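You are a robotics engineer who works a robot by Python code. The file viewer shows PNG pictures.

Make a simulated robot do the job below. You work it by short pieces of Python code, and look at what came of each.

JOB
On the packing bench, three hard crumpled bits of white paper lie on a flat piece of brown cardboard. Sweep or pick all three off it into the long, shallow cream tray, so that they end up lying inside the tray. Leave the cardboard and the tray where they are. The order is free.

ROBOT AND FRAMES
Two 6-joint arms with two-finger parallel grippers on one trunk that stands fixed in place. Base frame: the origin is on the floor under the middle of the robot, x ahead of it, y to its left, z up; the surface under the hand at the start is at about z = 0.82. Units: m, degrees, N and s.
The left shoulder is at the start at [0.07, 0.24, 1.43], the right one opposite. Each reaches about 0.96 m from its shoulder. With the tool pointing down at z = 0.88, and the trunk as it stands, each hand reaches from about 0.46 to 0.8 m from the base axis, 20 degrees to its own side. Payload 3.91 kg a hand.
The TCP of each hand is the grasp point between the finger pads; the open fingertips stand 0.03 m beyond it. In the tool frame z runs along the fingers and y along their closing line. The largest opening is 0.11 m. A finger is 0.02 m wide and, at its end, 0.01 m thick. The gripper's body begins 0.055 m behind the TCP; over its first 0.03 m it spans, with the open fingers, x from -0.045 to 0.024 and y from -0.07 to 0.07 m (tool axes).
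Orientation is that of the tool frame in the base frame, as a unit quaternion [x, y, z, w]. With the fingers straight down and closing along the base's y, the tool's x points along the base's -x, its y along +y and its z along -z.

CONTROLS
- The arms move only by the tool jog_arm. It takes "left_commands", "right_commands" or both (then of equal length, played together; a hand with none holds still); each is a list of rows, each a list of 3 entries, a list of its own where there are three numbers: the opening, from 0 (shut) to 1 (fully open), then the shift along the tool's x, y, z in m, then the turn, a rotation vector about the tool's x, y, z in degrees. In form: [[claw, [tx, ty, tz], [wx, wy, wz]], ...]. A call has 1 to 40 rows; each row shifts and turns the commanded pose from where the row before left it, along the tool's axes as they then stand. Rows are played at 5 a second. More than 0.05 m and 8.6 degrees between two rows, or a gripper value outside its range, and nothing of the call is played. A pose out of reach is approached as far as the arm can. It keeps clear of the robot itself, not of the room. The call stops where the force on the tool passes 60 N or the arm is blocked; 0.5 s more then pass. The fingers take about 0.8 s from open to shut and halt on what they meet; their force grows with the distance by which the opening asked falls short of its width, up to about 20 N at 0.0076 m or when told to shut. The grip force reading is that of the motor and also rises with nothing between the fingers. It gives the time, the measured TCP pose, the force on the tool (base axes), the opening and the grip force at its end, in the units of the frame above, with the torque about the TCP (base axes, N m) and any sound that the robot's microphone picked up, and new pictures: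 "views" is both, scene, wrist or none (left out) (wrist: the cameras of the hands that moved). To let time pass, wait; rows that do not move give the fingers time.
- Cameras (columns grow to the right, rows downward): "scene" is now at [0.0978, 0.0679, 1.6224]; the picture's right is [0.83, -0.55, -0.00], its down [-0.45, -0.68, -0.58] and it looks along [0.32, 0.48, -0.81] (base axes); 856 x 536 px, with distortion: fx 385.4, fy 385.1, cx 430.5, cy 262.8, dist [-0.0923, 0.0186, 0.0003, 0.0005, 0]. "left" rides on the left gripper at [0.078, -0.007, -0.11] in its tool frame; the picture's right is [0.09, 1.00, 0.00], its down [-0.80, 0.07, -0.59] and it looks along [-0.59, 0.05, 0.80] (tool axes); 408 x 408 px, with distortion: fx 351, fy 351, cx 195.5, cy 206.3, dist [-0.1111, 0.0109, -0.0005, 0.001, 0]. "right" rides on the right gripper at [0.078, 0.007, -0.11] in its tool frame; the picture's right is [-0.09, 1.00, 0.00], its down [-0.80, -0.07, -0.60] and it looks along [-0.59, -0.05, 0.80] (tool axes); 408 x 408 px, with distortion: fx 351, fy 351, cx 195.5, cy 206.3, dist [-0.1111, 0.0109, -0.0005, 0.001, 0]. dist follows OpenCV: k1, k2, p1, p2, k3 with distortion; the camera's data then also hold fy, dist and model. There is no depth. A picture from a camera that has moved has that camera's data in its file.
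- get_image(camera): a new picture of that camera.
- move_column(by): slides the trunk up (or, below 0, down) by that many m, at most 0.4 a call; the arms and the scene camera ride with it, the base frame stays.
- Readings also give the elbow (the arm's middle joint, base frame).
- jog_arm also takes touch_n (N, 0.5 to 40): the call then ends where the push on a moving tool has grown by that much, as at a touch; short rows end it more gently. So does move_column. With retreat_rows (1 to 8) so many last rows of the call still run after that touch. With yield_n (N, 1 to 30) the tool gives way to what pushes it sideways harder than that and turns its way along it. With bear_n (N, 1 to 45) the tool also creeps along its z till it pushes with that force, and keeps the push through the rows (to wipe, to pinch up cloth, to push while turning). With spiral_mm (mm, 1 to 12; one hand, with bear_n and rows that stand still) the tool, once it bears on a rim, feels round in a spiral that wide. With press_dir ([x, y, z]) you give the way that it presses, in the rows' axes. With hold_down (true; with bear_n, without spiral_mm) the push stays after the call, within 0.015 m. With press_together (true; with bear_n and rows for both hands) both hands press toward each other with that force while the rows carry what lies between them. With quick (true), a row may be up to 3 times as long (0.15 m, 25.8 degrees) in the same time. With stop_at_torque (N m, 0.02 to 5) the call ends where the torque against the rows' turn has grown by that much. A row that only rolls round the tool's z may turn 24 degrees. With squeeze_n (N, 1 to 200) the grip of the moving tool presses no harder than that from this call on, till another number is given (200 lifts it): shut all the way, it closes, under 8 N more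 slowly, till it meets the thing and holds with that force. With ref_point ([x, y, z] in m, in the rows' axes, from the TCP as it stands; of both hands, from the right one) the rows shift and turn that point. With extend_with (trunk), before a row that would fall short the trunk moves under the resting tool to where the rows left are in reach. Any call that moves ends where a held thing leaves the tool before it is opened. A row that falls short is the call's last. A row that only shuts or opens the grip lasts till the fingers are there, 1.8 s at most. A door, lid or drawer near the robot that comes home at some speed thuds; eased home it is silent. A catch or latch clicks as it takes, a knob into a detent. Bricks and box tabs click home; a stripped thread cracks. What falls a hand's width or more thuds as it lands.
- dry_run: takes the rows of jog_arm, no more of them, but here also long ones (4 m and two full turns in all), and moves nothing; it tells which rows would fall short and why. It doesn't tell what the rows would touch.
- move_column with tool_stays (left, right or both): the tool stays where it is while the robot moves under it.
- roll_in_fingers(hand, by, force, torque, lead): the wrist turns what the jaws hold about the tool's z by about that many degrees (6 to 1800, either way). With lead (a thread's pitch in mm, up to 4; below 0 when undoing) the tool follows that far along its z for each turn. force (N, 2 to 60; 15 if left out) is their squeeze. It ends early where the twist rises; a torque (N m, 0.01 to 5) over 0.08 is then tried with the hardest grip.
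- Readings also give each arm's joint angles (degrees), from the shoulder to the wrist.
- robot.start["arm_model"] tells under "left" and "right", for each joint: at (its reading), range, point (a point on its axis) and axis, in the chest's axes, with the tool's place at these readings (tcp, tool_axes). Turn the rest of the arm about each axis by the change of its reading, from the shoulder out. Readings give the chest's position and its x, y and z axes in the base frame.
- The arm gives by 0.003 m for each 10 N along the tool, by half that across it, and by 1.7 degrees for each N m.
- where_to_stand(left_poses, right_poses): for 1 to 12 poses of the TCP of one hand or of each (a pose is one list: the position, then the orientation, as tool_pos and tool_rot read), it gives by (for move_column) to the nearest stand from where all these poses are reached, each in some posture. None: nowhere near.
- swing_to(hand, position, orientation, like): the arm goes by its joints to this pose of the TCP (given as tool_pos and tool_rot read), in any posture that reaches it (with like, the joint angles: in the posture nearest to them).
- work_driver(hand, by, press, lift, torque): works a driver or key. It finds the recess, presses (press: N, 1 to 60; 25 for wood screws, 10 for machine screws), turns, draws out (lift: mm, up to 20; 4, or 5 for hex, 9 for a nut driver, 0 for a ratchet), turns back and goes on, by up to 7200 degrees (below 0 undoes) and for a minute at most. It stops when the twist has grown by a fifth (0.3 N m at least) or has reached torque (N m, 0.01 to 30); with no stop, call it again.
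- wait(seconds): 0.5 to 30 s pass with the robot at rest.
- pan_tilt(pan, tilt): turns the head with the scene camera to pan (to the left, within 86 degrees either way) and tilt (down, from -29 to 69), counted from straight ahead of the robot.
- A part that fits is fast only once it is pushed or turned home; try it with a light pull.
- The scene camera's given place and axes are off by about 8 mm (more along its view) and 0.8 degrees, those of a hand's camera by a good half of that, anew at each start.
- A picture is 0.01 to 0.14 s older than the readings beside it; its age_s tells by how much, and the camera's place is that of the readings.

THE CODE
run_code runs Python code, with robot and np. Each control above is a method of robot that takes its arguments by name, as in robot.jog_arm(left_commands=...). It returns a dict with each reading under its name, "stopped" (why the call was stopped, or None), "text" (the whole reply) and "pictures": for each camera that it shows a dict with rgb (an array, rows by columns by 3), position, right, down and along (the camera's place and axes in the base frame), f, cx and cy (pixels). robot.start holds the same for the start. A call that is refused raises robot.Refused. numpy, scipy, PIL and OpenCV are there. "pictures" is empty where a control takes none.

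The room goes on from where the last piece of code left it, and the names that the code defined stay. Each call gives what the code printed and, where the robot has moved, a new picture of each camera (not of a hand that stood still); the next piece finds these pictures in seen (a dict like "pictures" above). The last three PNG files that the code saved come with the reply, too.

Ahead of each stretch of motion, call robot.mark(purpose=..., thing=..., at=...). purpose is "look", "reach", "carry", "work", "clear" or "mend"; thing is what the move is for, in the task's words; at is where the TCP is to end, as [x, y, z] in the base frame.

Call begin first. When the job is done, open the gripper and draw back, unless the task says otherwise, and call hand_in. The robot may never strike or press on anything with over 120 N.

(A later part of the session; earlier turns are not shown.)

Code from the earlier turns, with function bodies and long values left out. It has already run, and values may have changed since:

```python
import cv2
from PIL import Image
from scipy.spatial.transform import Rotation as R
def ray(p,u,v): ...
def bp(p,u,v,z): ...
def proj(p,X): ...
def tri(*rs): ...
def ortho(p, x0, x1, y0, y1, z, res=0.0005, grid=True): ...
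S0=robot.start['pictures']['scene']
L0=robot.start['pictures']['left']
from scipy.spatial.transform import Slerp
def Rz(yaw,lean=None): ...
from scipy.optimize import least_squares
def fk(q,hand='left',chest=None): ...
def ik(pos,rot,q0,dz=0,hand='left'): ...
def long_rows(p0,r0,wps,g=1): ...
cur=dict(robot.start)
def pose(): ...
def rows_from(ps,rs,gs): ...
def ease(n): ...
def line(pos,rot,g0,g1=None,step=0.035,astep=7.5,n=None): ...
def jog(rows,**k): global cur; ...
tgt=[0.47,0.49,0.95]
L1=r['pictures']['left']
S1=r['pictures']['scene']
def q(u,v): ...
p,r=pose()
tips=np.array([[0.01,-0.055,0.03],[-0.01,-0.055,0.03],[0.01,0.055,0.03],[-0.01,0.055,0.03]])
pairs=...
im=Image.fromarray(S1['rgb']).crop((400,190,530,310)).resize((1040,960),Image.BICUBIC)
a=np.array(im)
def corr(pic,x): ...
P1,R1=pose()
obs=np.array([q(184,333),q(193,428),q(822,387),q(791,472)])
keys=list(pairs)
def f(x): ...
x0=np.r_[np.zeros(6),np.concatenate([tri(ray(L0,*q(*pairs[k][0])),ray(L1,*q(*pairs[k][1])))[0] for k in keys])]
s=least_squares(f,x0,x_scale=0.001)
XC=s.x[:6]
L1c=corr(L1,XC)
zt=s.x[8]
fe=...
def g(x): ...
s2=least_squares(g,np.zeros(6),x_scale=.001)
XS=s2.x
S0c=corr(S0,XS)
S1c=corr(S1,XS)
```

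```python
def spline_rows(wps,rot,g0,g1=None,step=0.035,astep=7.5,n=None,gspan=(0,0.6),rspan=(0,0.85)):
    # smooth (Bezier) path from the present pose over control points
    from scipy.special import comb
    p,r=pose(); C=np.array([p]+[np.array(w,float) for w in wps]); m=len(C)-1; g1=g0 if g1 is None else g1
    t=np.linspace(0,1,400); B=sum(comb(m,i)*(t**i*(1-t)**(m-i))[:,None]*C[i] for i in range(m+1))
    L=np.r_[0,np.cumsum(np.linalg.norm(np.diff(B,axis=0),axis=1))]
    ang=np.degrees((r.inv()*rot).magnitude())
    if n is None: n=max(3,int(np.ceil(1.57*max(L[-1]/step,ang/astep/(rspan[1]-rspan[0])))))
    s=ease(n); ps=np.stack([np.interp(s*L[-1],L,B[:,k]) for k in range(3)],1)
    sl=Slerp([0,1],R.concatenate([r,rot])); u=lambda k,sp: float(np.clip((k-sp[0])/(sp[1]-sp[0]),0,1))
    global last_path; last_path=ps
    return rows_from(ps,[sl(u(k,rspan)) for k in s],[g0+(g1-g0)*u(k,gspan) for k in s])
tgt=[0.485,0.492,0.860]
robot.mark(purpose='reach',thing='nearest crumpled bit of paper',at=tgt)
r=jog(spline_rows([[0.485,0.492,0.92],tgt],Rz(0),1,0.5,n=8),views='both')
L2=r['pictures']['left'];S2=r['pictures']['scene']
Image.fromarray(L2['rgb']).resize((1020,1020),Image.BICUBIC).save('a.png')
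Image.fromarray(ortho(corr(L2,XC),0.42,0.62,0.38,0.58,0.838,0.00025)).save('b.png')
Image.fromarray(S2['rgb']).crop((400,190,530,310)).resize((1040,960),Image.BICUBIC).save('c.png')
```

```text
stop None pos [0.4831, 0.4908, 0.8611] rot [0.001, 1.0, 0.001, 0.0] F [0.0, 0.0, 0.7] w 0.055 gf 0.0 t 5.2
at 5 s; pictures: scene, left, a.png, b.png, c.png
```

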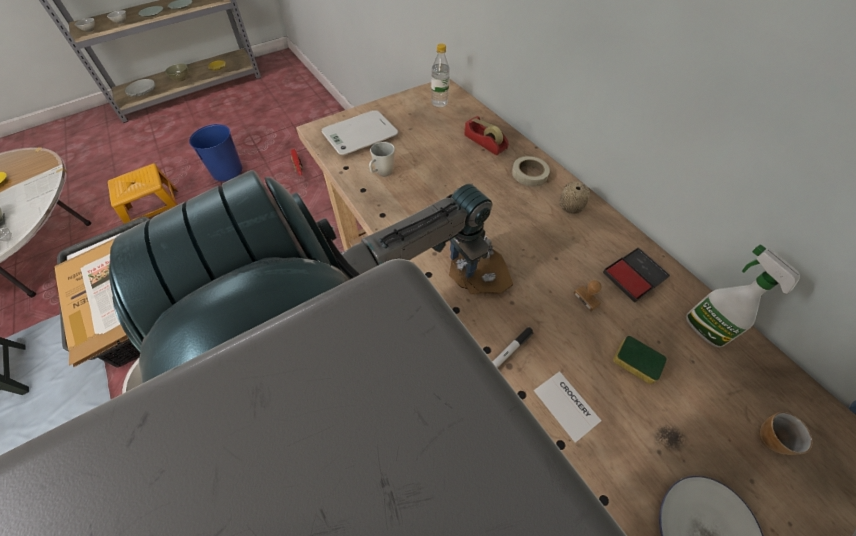

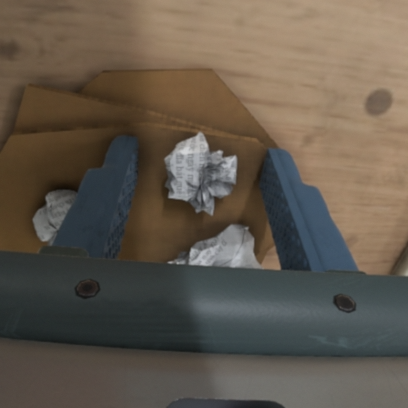

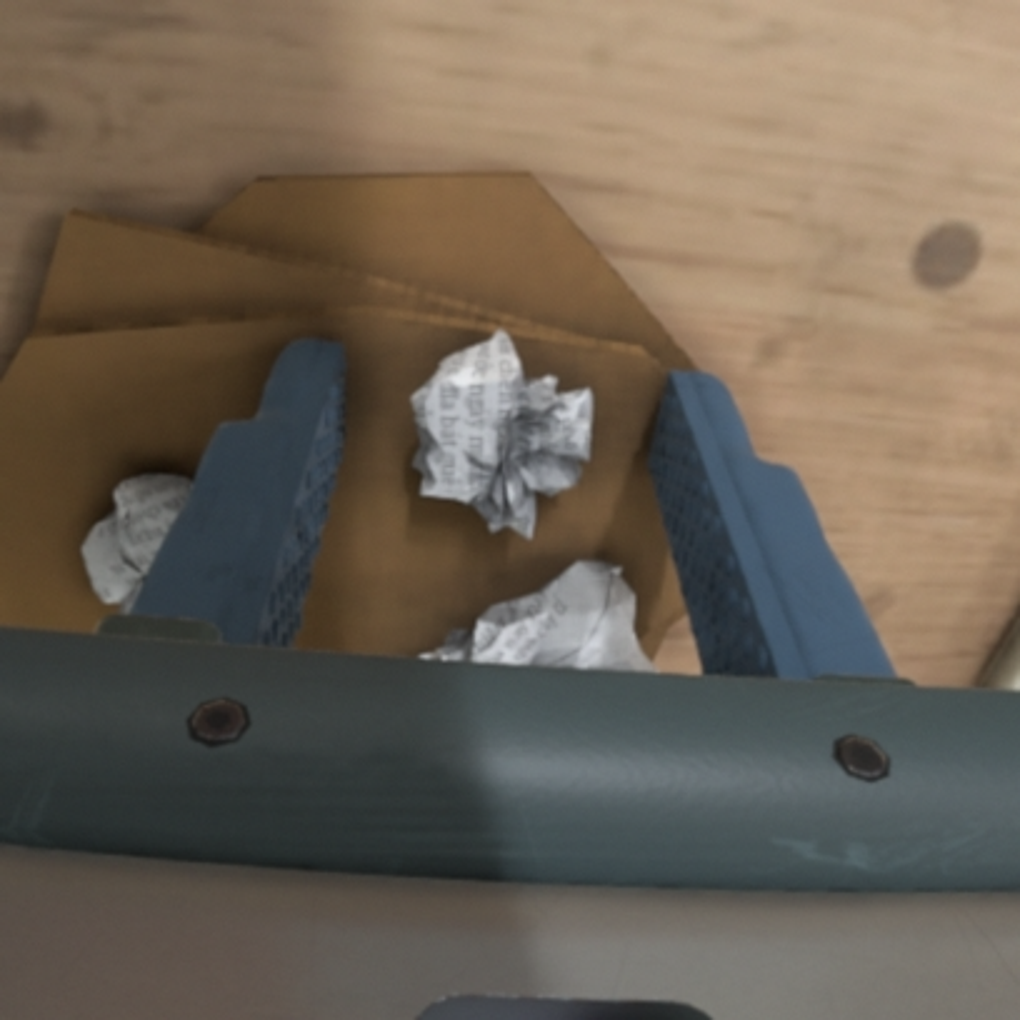

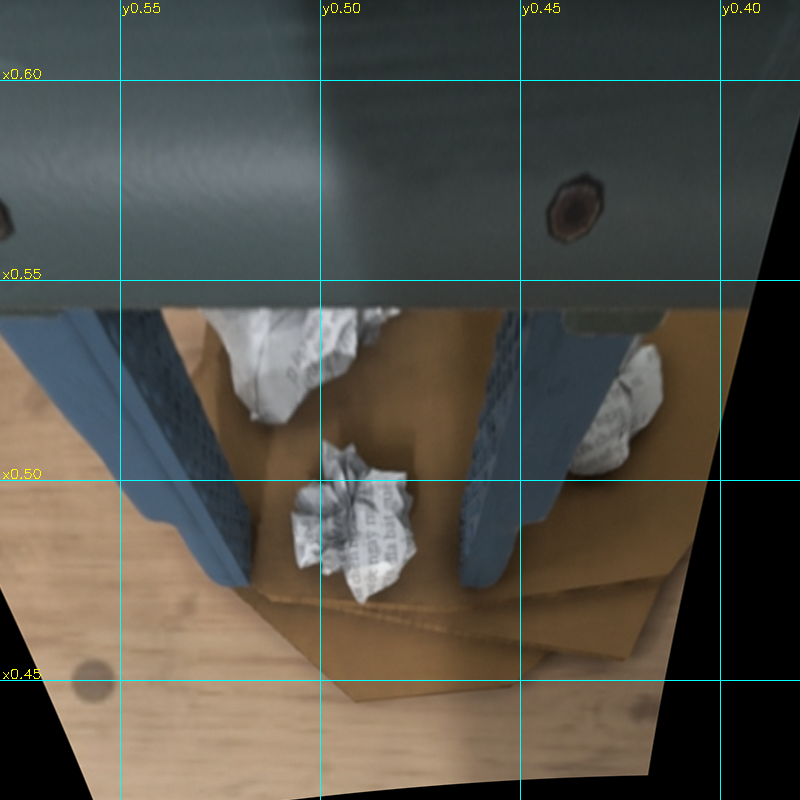

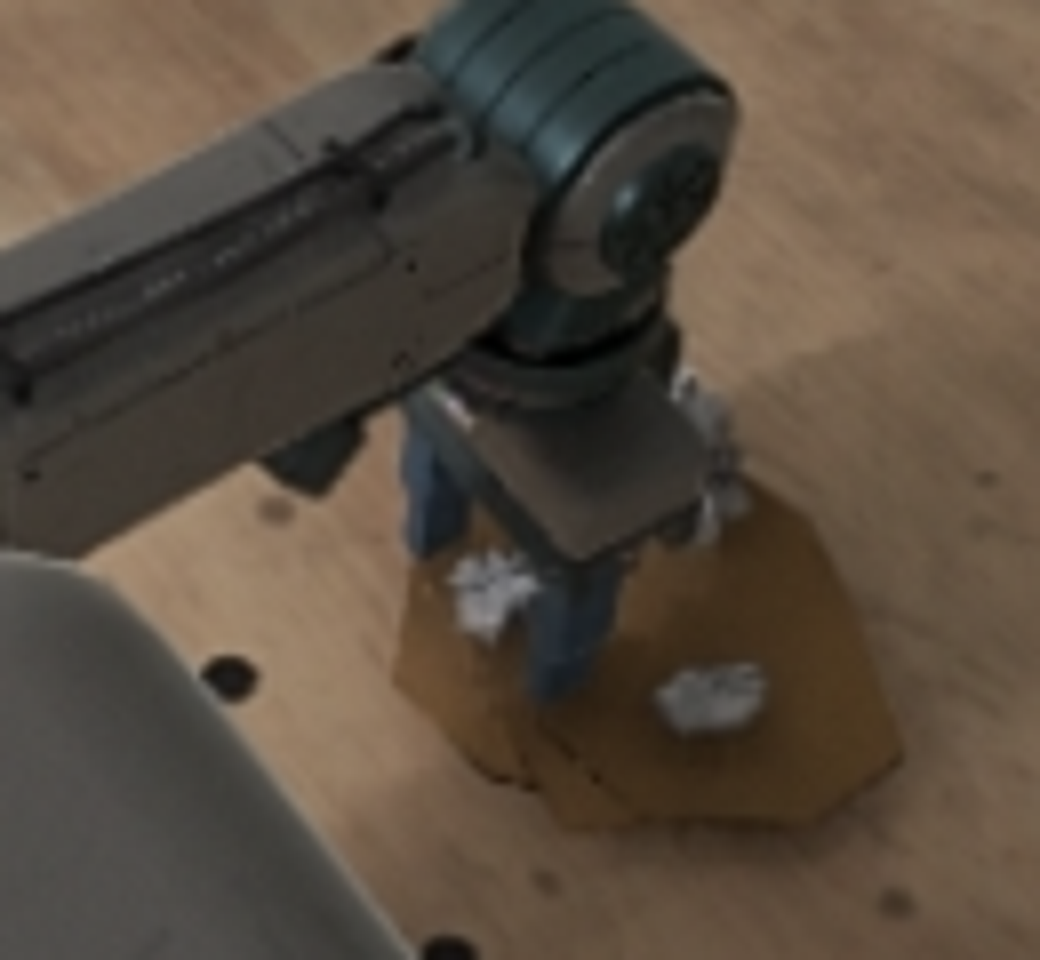

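```python
L2c=corr(L2,XC);L0c=corr(L0,XC)
pp={'knot':((785,192),(947,255)),'knot2':((187,105),(20,123)),'c1':((217,163),(72,210)),'c2':((340,143),(260,177)),'c3':((510,140),(527,173)),'c4':((188,243),(28,338)),'c5':((583,251),(643,347)),'Atop':((493,239),(501,331)),'Ar':((550,277),(592,390)),'Ab':((511,375),(530,537)),'Al':((442,341),(421,494)),'Al2':((436,273),(412,397)),'Ar2':((548,318),(589,458)),'Ctop':((545,404),(578,562)),'Bl':((211,388),(82,548)),'Bt':((235,349),(113,492))}
for k,(a,b) in pp.items():
    print(k,tri(ray(L1c,*q(*a)),ray(L2c,*q(*b))), tri(ray(L0c,*q(*pairs[k][0])),ray(L1c,*q(*a)),ray(L2c,*q(*b)))[0] if k in pairs else '')
```

```text
knot (array([0.4538, 0.5682, 0.8189]), [0.0013649299435375226, 0.0013649299435375313]) [0.4547 0.5699 0.8152]
knot2 (array([0.4455, 0.4098, 0.8209]), [0.001177382748391831, 0.0011773827483920083]) [0.4466 0.4077 0.8155]
c1 (array([0.4585, 0.418 , 0.8247]), [0.0009271197546280978, 0.0009271197546280953]) [0.4594 0.4169 0.8207]
c2 (array([0.449 , 0.4514, 0.8334]), [0.0008234322017904316, 0.0008234322017904798]) [0.4532 0.4484 0.8168]
c3 (array([0.4412, 0.491 , 0.849 ]), [0.0010534275293661295, 0.0010534275293660918]) [0.4484 0.4932 0.8177]
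c4 (array([0.4757, 0.413 , 0.8382]), [0.0008719249108090984, 0.0008719249108091368]) [0.4814 0.407  0.8243]
c5 (array([0.4683, 0.5127, 0.8402]), [0.000942205331668006, 0.0009422053316677036]) 
Atop (array([0.4636, 0.4896, 0.8506]), [0.0006225436403178679, 0.0006225436403179411]) [0.4714 0.4905 0.8298]
Ar (array([0.4731, 0.5046, 0.8475]), [0.0007915114042982424, 0.000791511404298225]) [0.4785 0.5067 0.8345]
Ab (array([0.4978, 0.4976, 0.8533]), [0.000527519588129208, 0.0005275195881292304]) 
Al (array([0.4875, 0.4796, 0.8584]), [0.0003377380479886465, 0.00033773804798860156]) 
Al2 (array([0.4682, 0.4775, 0.8638]), [5.288740143863992e-05, 5.2887401438796894e-05]) 
Ar2 (array([0.4811, 0.5047, 0.8543]), [0.0007910754686227723, 0.0007910754686227845]) 
Ctop (array([0.512 , 0.5089, 0.8411]), [0.0006161711342018168, 0.000616171134201688]) 
Bl (array([0.5133, 0.4181, 0.8455]), [0.0007194916602808926, 0.0007194916602809089]) 
Bt (array([0.5021, 0.4248, 0.843 ]), [0.0006610744051046488, 0.0006610744051044394])
at 5 s; pictures: none, as the robot has not moved
```

```python
tgt=[0.487,0.4915,0.858]
robot.mark(purpose='reach',thing='nearest crumpled bit of paper',at=tgt)
rows=line(tgt,Rz(0),0.5,0.45,n=2)+[[0,[0,0,0],[0,0,0]]]
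r=jog(rows,views='wrist',squeeze_n=10)
L3=r['pictures']['left']
Image.fromarray(L3['rgb']).resize((1020,1020),Image.BICUBIC).save('a.png')
print(r['text'])
```

```text
stop None pos [0.4862, 0.4903, 0.8616] rot [0.0, 1.0, 0.0, 0.001] F [-0.1, -0.4, 4.7] w 0.0234 gf 8.9 t 7.7
time_s: 7.7
left_tool_pos: [0.4862, 0.4903, 0.8616]
left_tool_rot: [0.0, 1.0, 0.0, 0.001]
left_contact_force: [-0.1, -0.4, 4.7]
left_torque: [0.02, 0.05, -0.01]
left_grip_width: 0.0234
left_gripper_force: 8.9
left_joint angles: [6.2, 30.7, 0.0, 80.5, 30.5, -87.8, -4.9]
left_elbow: [0.1263, 0.4486, 1.0826]
right_tool_pos: [0.724, -0.2392, 1.1018]
right_tool_rot: [-0.001, 1.0, -0.001, -0.001]
right_contact_force: [-0.2, -0.4, 0.3]
right_torque: [-0.03, 0.01, -0.01]
right_grip_width: 0.11
right_gripper_force: 0.1
right_joint angles: [47.2, 0.0, 0.0, 66.9, -0.1, -114.1, -0.1]
right_elbow: [0.3823, -0.2395, 1.163]
left joints allow a turn about the tool's z of: [160.0, -170.0]
trunk travel left (down, up): [-0.925, 0.015]
chest position: [0.003, 0.0011, 1.4297]
chest axes: [[1.0, 0.0, -0.0025], [0.0, 1.0, -0.0003], [0.0025, 0.0003, 1.0]]
head pan, tilt: [56.4, 54.4]
at 8 s; pictures: scene, left, a.png
```

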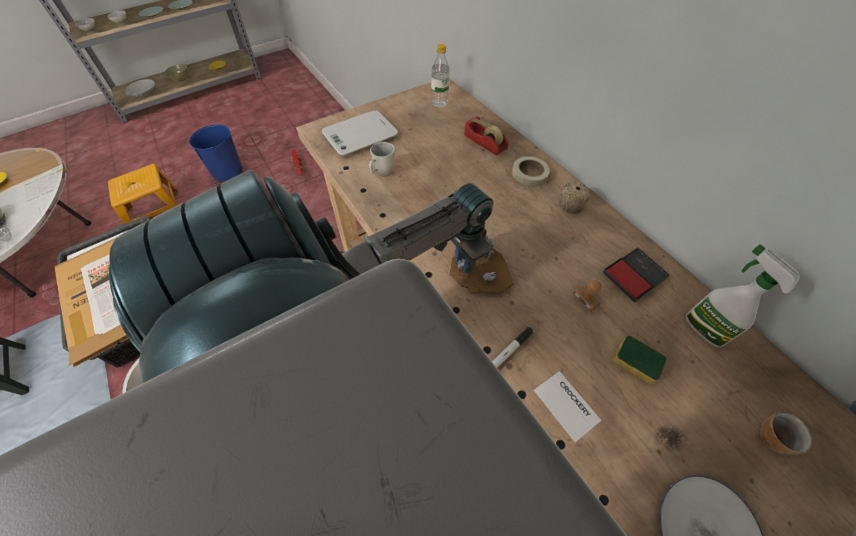

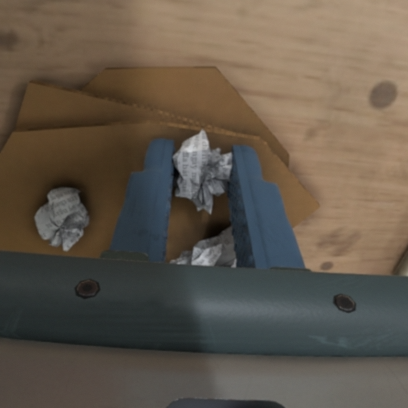

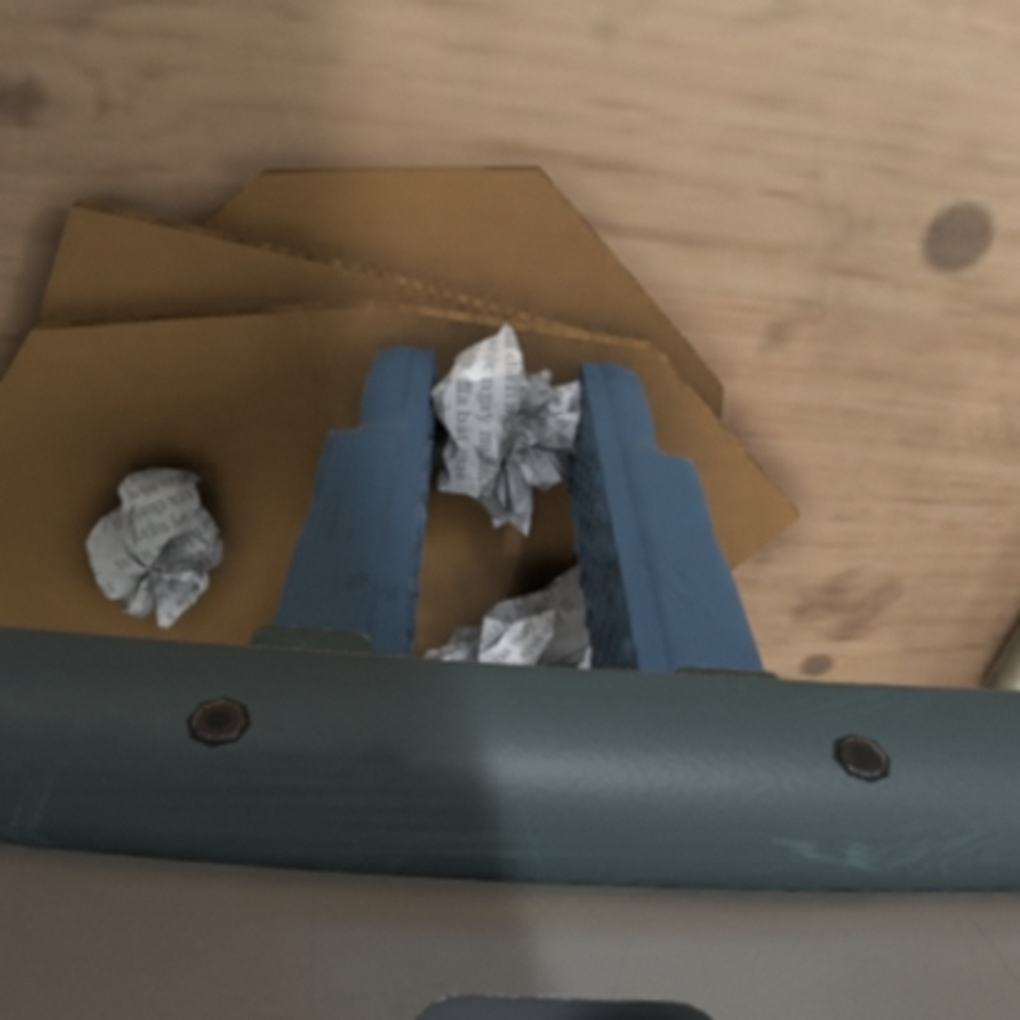

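```python
tgt=[0.455,0.662,0.885]
robot.mark(purpose='carry',thing='first crumpled bit of paper into the cream tray',at=[0.455,0.662,0.857])
r=jog(spline_rows([[0.484,0.49,0.94],[0.455,0.662,0.94],tgt],Rz(0),0),views='both')
L4=r['pictures']['left'];S4=r['pictures']['scene']
Image.fromarray(L4['rgb']).resize((1020,1020),Image.BICUBIC).save('a.png')
Image.fromarray(ortho(corr(L4,XC),0.38,0.58,0.54,0.78,0.828,0.00025)).save('b.png')
Image.fromarray(S4['rgb']).crop((390,180,530,310)).resize((1120,1040),Image.BICUBIC).save('c.png')
```

```text
stop None pos [0.4569, 0.6636, 0.8812] rot [0.0, 1.0, 0.0, 0.0] F [0.1, -0.8, 0.1] w 0.021 gf 9.1 t 10.2
at 10 s; pictures: scene, left, a.png, b.png, c.png
```

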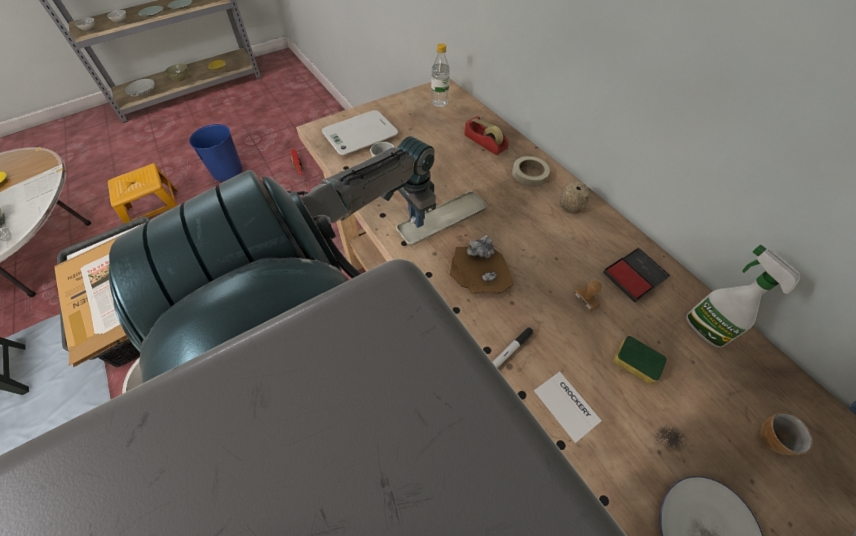

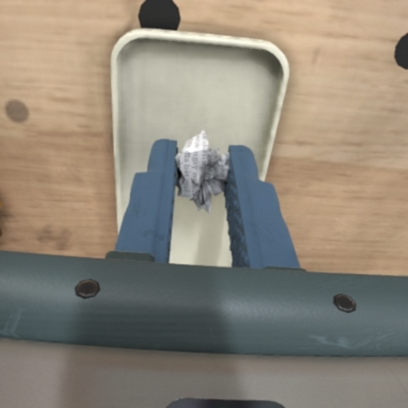

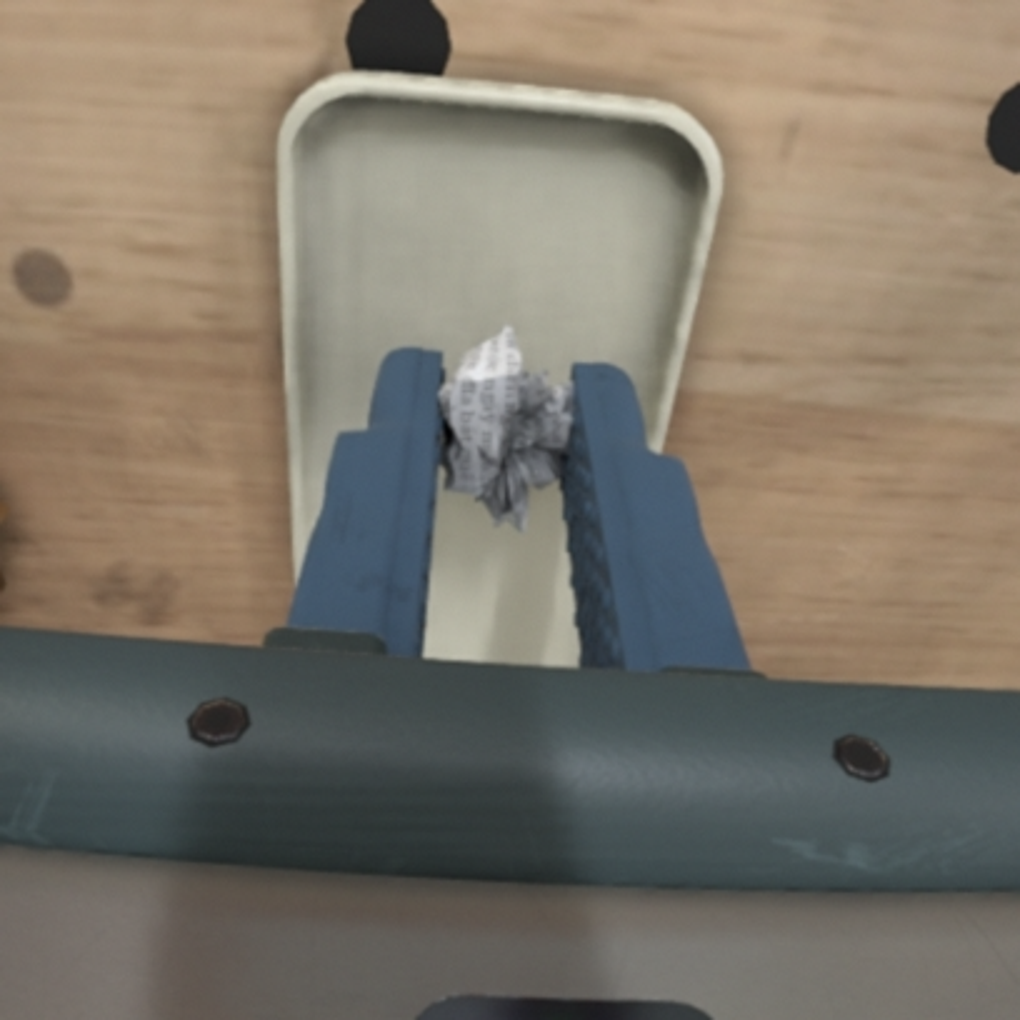

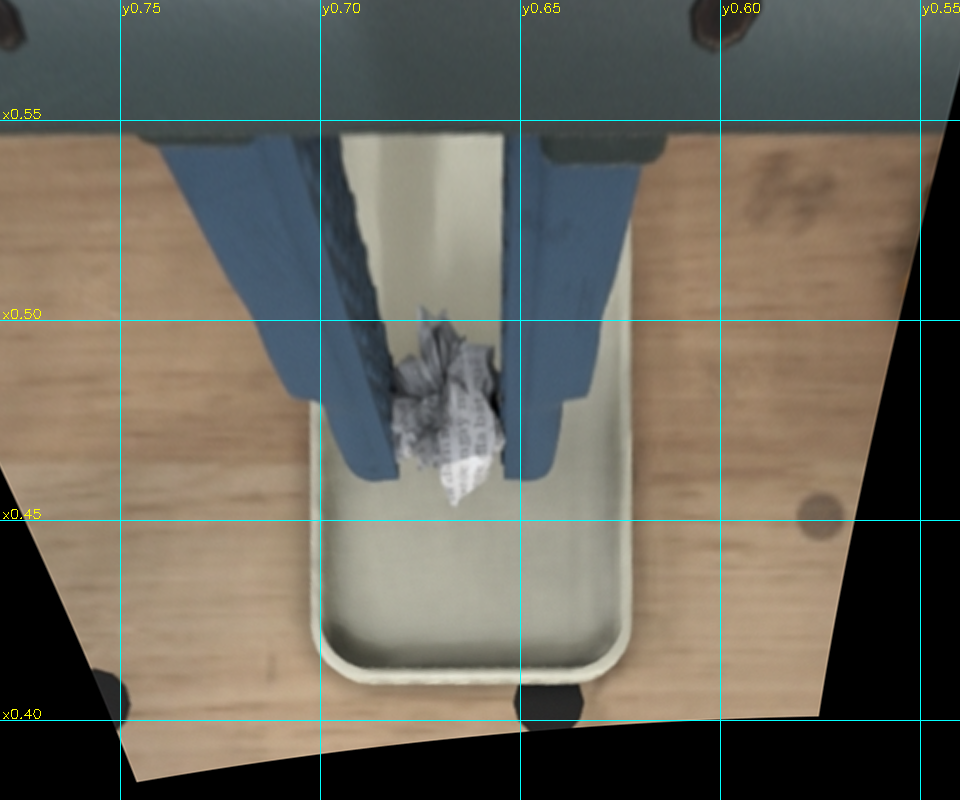

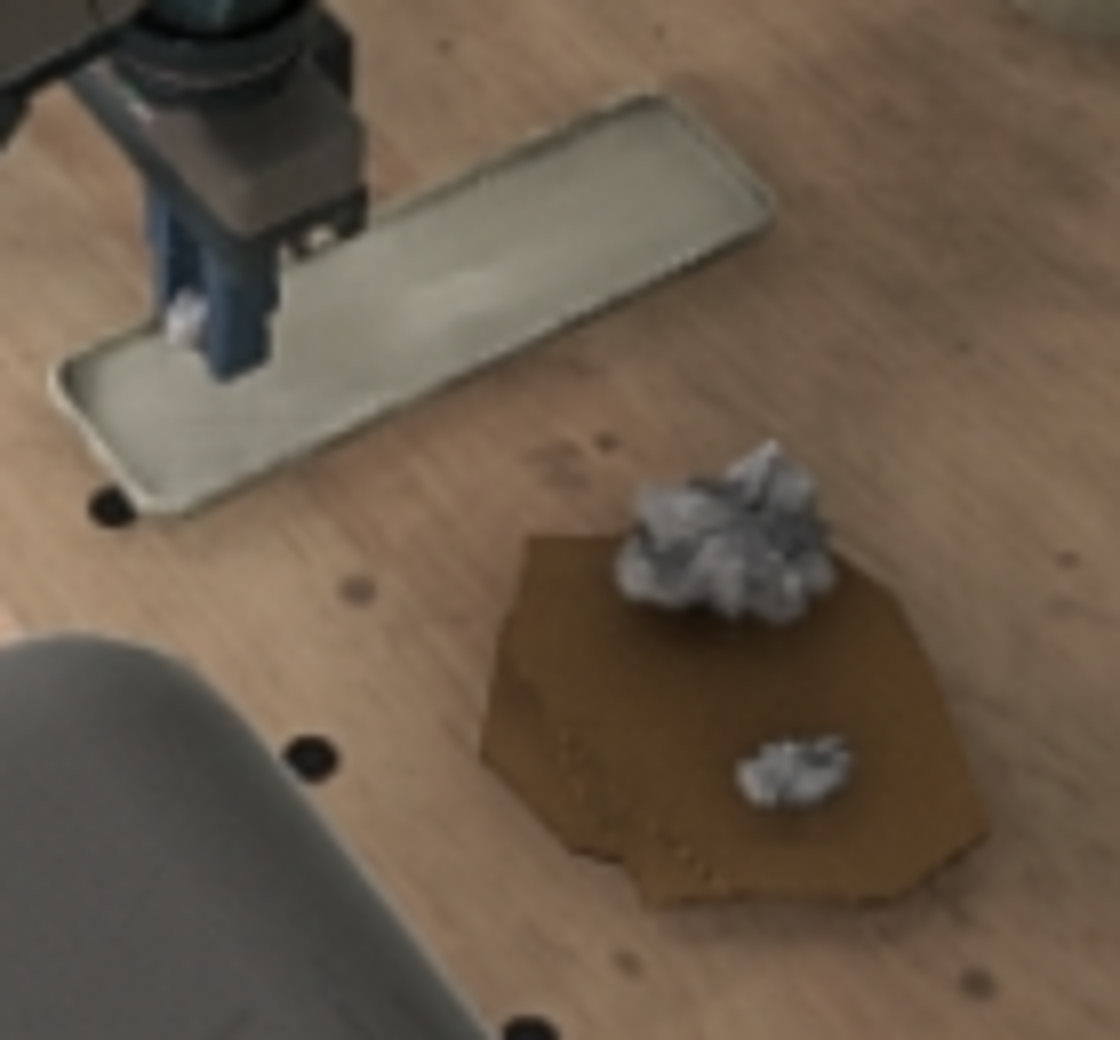

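```python
tgt=[0.456,0.6625,0.852]
robot.mark(purpose='carry',thing='first crumpled bit of paper into the cream tray',at=tgt)
r=jog(line(tgt,Rz(0),0,n=7),views='wrist',touch_n=2.0)
L5=r['pictures']['left']
Image.fromarray(L5['rgb']).resize((1020,1020),Image.BICUBIC).save('a.png')
L4c=corr(L4,XC)
print(tri(ray(L2c,*q(947,255)),ray(L4c,*q(42,277))))
print(tri(ray(L2,*q(947,255)),ray(L4,*q(42,277))))
```

```text
stop stopped in row 7 (left hand): the force on the tool changed by as much as was asked; the commanded pose now lies on the row's line, as far along as the tool got pos [0.4561, 0.6632, 0.8541] rot [0.0, 1.0, 0.0, 0.0] F [-0.8, -0.6, 0.1] w 0.021 gf 9.1 t 12.4
(array([0.4556, 0.5693, 0.8166]), [0.00020822000509577784, 0.0002082200050959736])
(array([0.4527, 0.5699, 0.8212]), [0.0006683701830011168, 0.0006683701830011217])
at 12 s; pictures: scene, left, a.png
```

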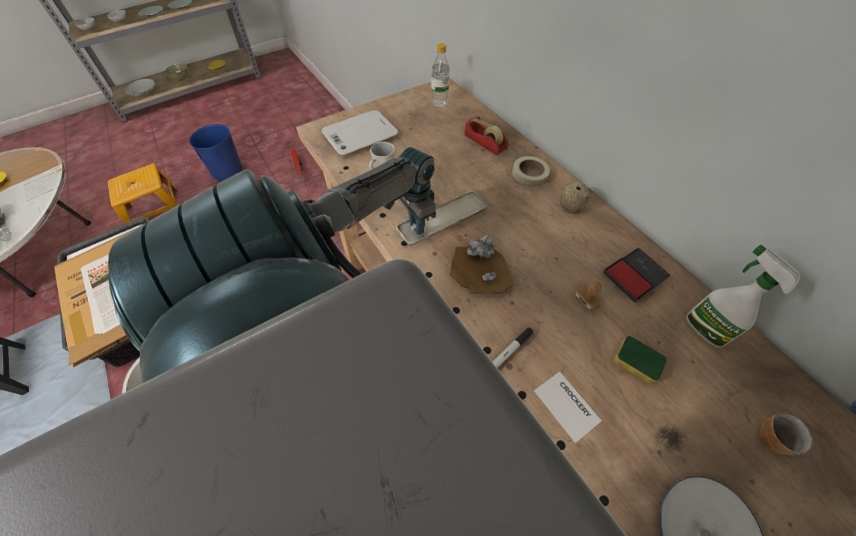

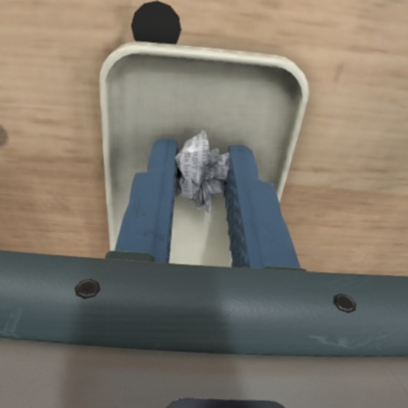

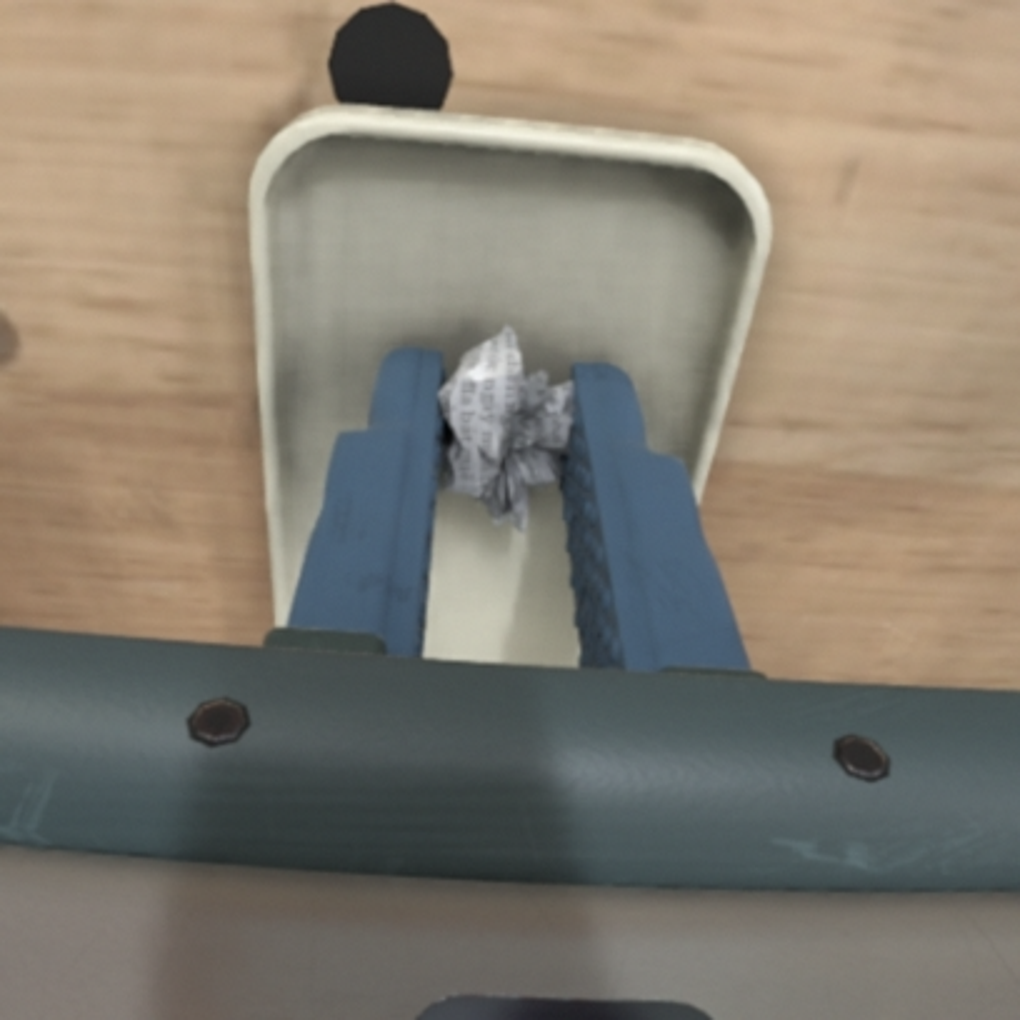

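```python
L3c=corr(L3,XC);S4c=corr(S4,XS)
def s4(u,v): return ((u+.5)/8-.5+390,(v+.5)/8-.5+180)
print('B',tri(ray(L1c,*q(257,393)),ray(L3c,*q(155,543)),ray(S4c,*s4(793,773))))
for z in (0.832,0.836,0.84): print(z,bp(L1c,*q(257,393),z),bp(L3c,*q(155,543),z),bp(S4c,*s4(793,773),z))
for z in (0.845,0.85,0.855): print('C',z,bp(L1c,*q(512,517),z),bp(S4c,*s4(728,540),z))
print('Ctip',tri(ray(L1c,*q(570,627)),ray(S4c,*s4(775,442))))
print('Cright',tri(ray(L1c,*q(611,497)),ray(S4c,*s4(638,492))))
print('knots',bp(S4c,*s4(356,590),.817),bp(S4c,*s4(605,441),.817),bp(L1c,*q(720,509),.817),bp(L3c,*q(817,665),.817))
Image.fromarray(np.hstack([ortho(L1c,0.48,0.62,0.39,0.56,0.85,0.00025),ortho(S4c,0.48,0.62,0.39,0.56,0.85,0.00025)])).save('a.png')
rows=spline_rows([[0.456,0.663,0.95],[0.47,0.52,0.92],[0.519,0.428,0.97],[0.519,0.428,0.861]],Rz(-10),0.38,0.46,gspan=(0.3,0.7),rspan=(0.15,0.8))
print(last_path)
```

```text
B (array([0.52  , 0.4276, 0.8356]), [0.0010799773077472322, 0.0011169596357254116, 0.00028618551959835626])
0.832 [0.5207 0.4268 0.832 ] [0.5243 0.4262 0.832 ] [0.5219 0.429  0.832 ]
0.836 [0.5185 0.4278 0.836 ] [0.521  0.4279 0.836 ] [0.5198 0.4272 0.836 ]
0.84 [0.5163 0.4288 0.84  ] [0.5177 0.4295 0.84  ] [0.5177 0.4253 0.84  ]
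C 0.845 [0.5486 0.5041 0.845 ] [0.5529 0.5054 0.845 ]
C 0.85 [0.545  0.5036 0.85  ] [0.5501 0.5026 0.85  ]
C 0.855 [0.5414 0.5032 0.855 ] [0.5472 0.4998 0.855 ]
Ctip (array([0.5886, 0.5276, 0.8483]), [0.0002976191140117376, 0.000297619114011624])
Cright (array([0.5338, 0.5307, 0.8541]), [0.0011696183398346603, 0.001169618339834739])
knots [0.4532 0.5699 0.817 ] [0.5596 0.5777 0.817 ] [0.5587 0.5766 0.817 ] [0.5601 0.577  0.817 ]
[[0.4561 0.6631 0.8577]
 [0.4562 0.6619 0.8681]
 [0.4569 0.6562 0.8841]
 [0.4588 0.6417 0.9014]
 [0.4627 0.6183 0.9151]
 [0.4683 0.5892 0.9244]
 [0.4755 0.5572 0.9301]
 [0.4841 0.5244 0.9328]
 [0.4938 0.4926 0.9318]
 [0.5037 0.4639 0.9255]
 [0.5124 0.4423 0.9111]
 [0.5171 0.4319 0.8917]
 [0.5187 0.4287 0.8751]
 [0.519  0.428  0.8646]
 [0.519  0.428  0.861 ]]
at 12 s; pictures: a.png
```

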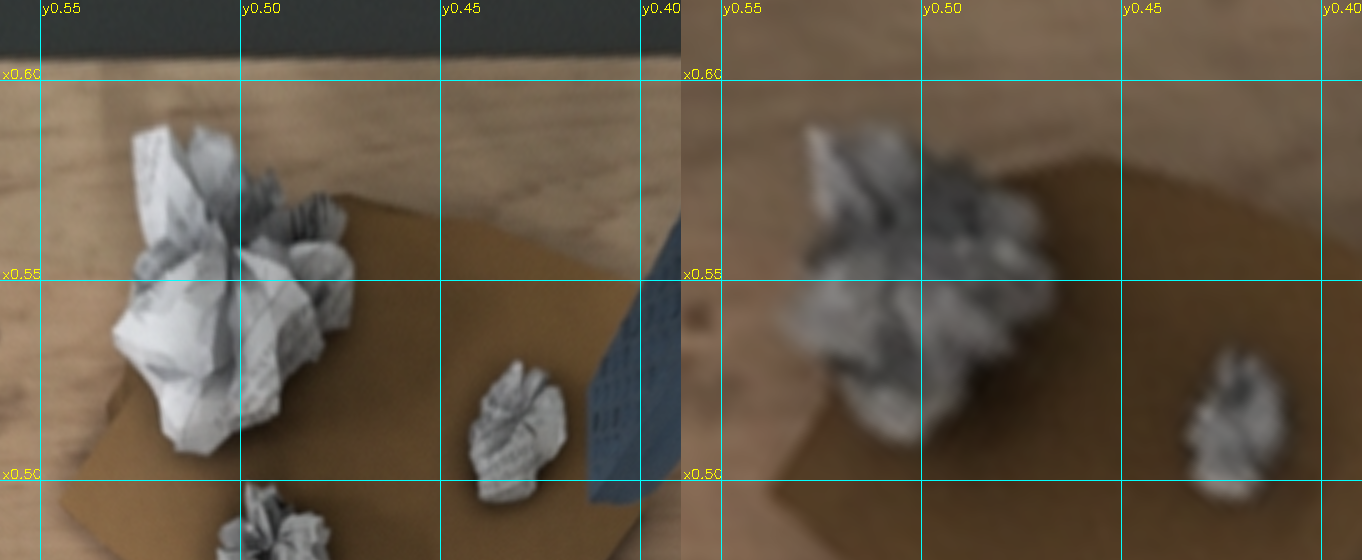

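```python
robot.mark(purpose='clear',thing='first crumpled bit of paper',at=list(map(float,pose()[0])))
r=jog([[0.39,[0,0,0],[0,0,0]]])
tgt=[0.5195,0.428,0.861]
robot.mark(purpose='reach',thing='second crumpled bit of paper',at=tgt)
rows=spline_rows([[0.456,0.663,0.96],[0.47,0.54,0.92],[0.5195,0.424,0.98],tgt],Rz(-10),0.39,0.46,gspan=(0.3,0.5),rspan=(0.15,0.8))
r=jog(rows,views='both')
L6=r['pictures']['left'];S6=r['pictures']['scene']
Image.fromarray(L6['rgb']).resize((1020,1020),Image.BICUBIC).save('a.png')
Image.fromarray(S6['rgb']).crop((390,180,530,310)).resize((1120,1040),Image.BICUBIC).save('c.png')
```

```text
stop None pos [0.455, 0.6617, 0.8544] rot [0.0, 1.0, -0.001, 0.0] F [0.4, -0.6, 0.0] w 0.0427 gf 0.1 t 13.2
stop None pos [0.5199, 0.4281, 0.8613] rot [0.086, 0.996, 0.003, -0.001] F [0.5, 0.3, 1.4] w 0.0509 gf 0.0 t 17.0
at 17 s; pictures: scene, left, a.png, c.png
```

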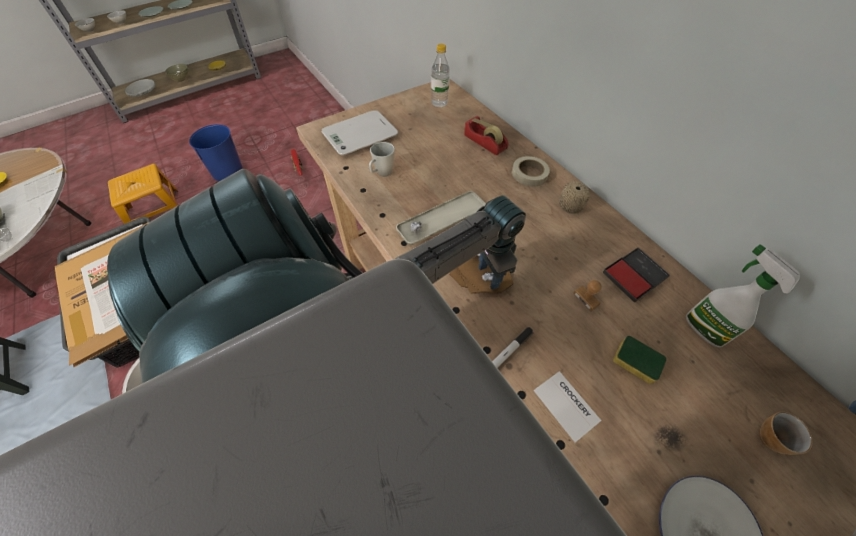

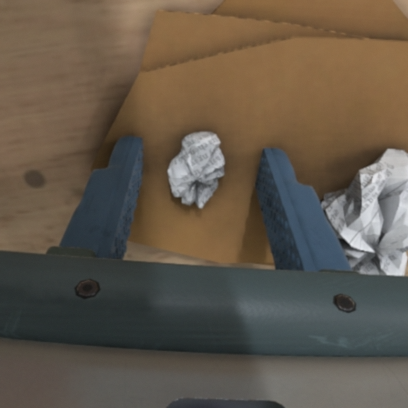

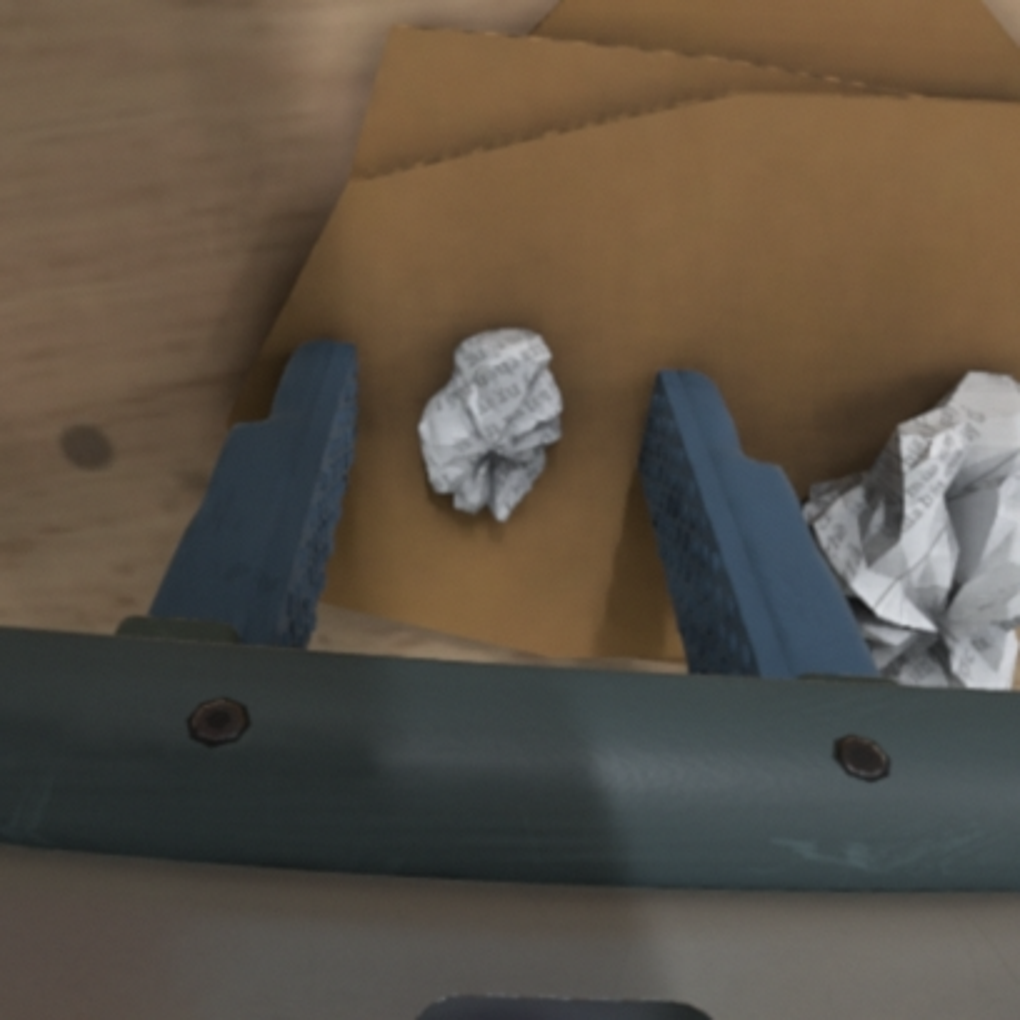

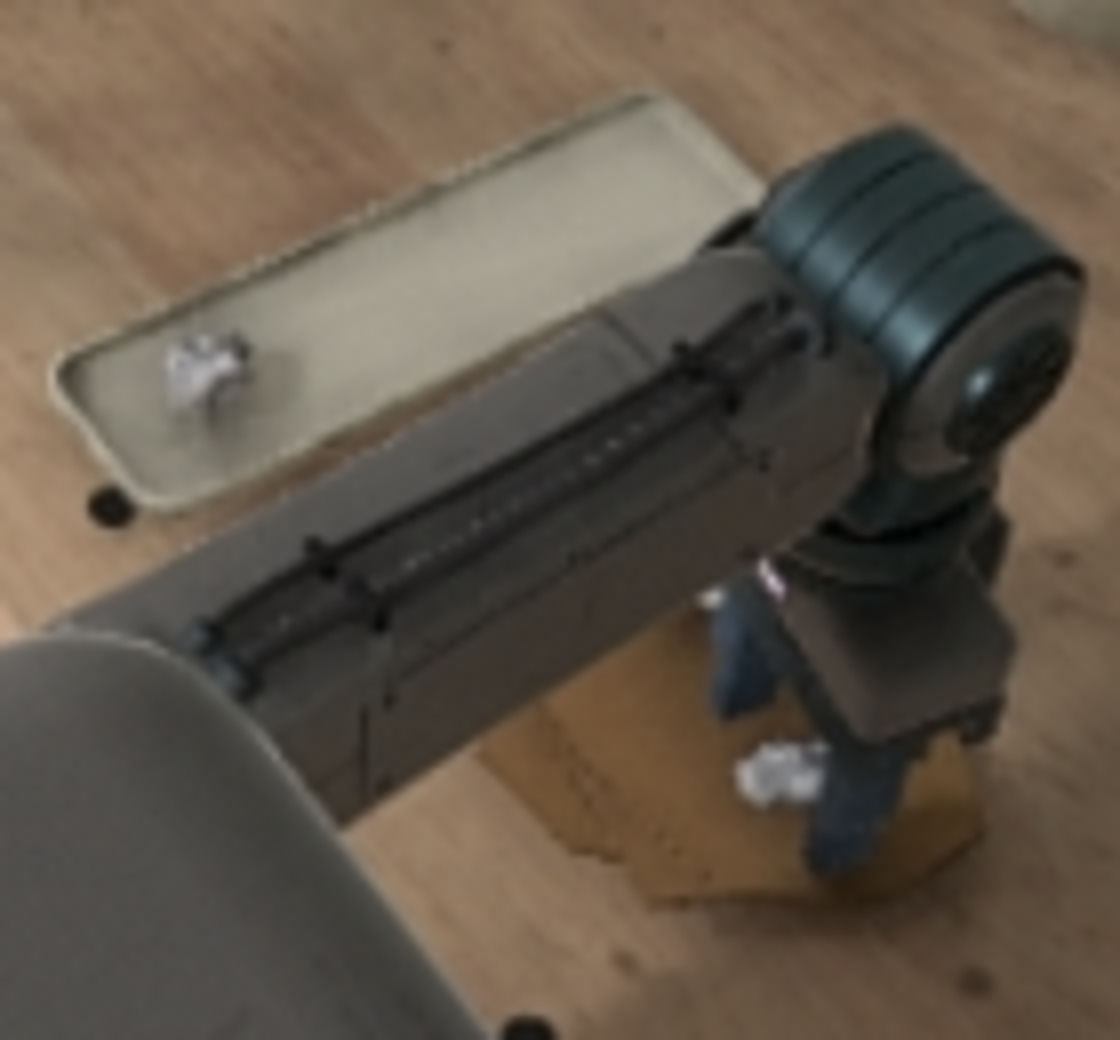

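```python
r=jog([[0,[0,0,0],[0,0,0]]],views='wrist',squeeze_n=8)
L7=r['pictures']['left']
Image.fromarray(L7['rgb']).resize((1020,1020),Image.BICUBIC).save('a.png')
L6c=corr(L6,XC)
print('c4',tri(ray(L2c,*q(28,338)),ray(L6c,*q(351,180))))
print('c1',tri(ray(L2c,*q(72,210)),ray(L6c,*q(394,26))))
print('Ctop',tri(ray(L2c,*q(578,562)),ray(L6c,*q(971,372)),ray(L1c,*q(545,404))))
print('Ca',tri(ray(L6c,*q(900,425)),ray(L1c,*q(477,432))))
print('Cb',tri(ray(L6c,*q(848,588)),ray(L1c,*q(437,511))))
print('Cc',tri(ray(L6c,*q(937,630)),ray(L1c,*q(503,552))))
print('Cd',tri(ray(L6c,*q(810,490)),ray(L1c,*q(409,492))))
```

```text
stop None pos [0.5194, 0.4285, 0.8614] rot [0.087, 0.996, 0.003, -0.001] F [0.3, 0.2, 2.4] w 0.0221 gf 7.8 t 19.5
c4 (array([0.4804, 0.4085, 0.8294]), [0.0005348708368912397, 0.0005348708368912291])
c1 (array([0.4598, 0.4172, 0.8228]), [0.0003639905351149674, 0.0003639905351148661])
Ctop (array([0.5166, 0.5098, 0.8351]), [0.0004707641388088261, 0.0010213770850186865, 0.0014460314566877139])
Ca (array([0.5174, 0.491 , 0.8508]), [0.0003920162963307057, 0.0003920162963308384])
Cb (array([0.5362, 0.4813, 0.8649]), [0.0017369151197725102, 0.0017369151197727196])
Cc (array([0.5517, 0.501 , 0.8606]), [0.0014955737656310447, 0.0014955737656308355])
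Cd (array([0.5258, 0.4742, 0.8623]), [0.003919221055513527, 0.003919221055513777])
at 20 s; pictures: scene, left, a.png
```

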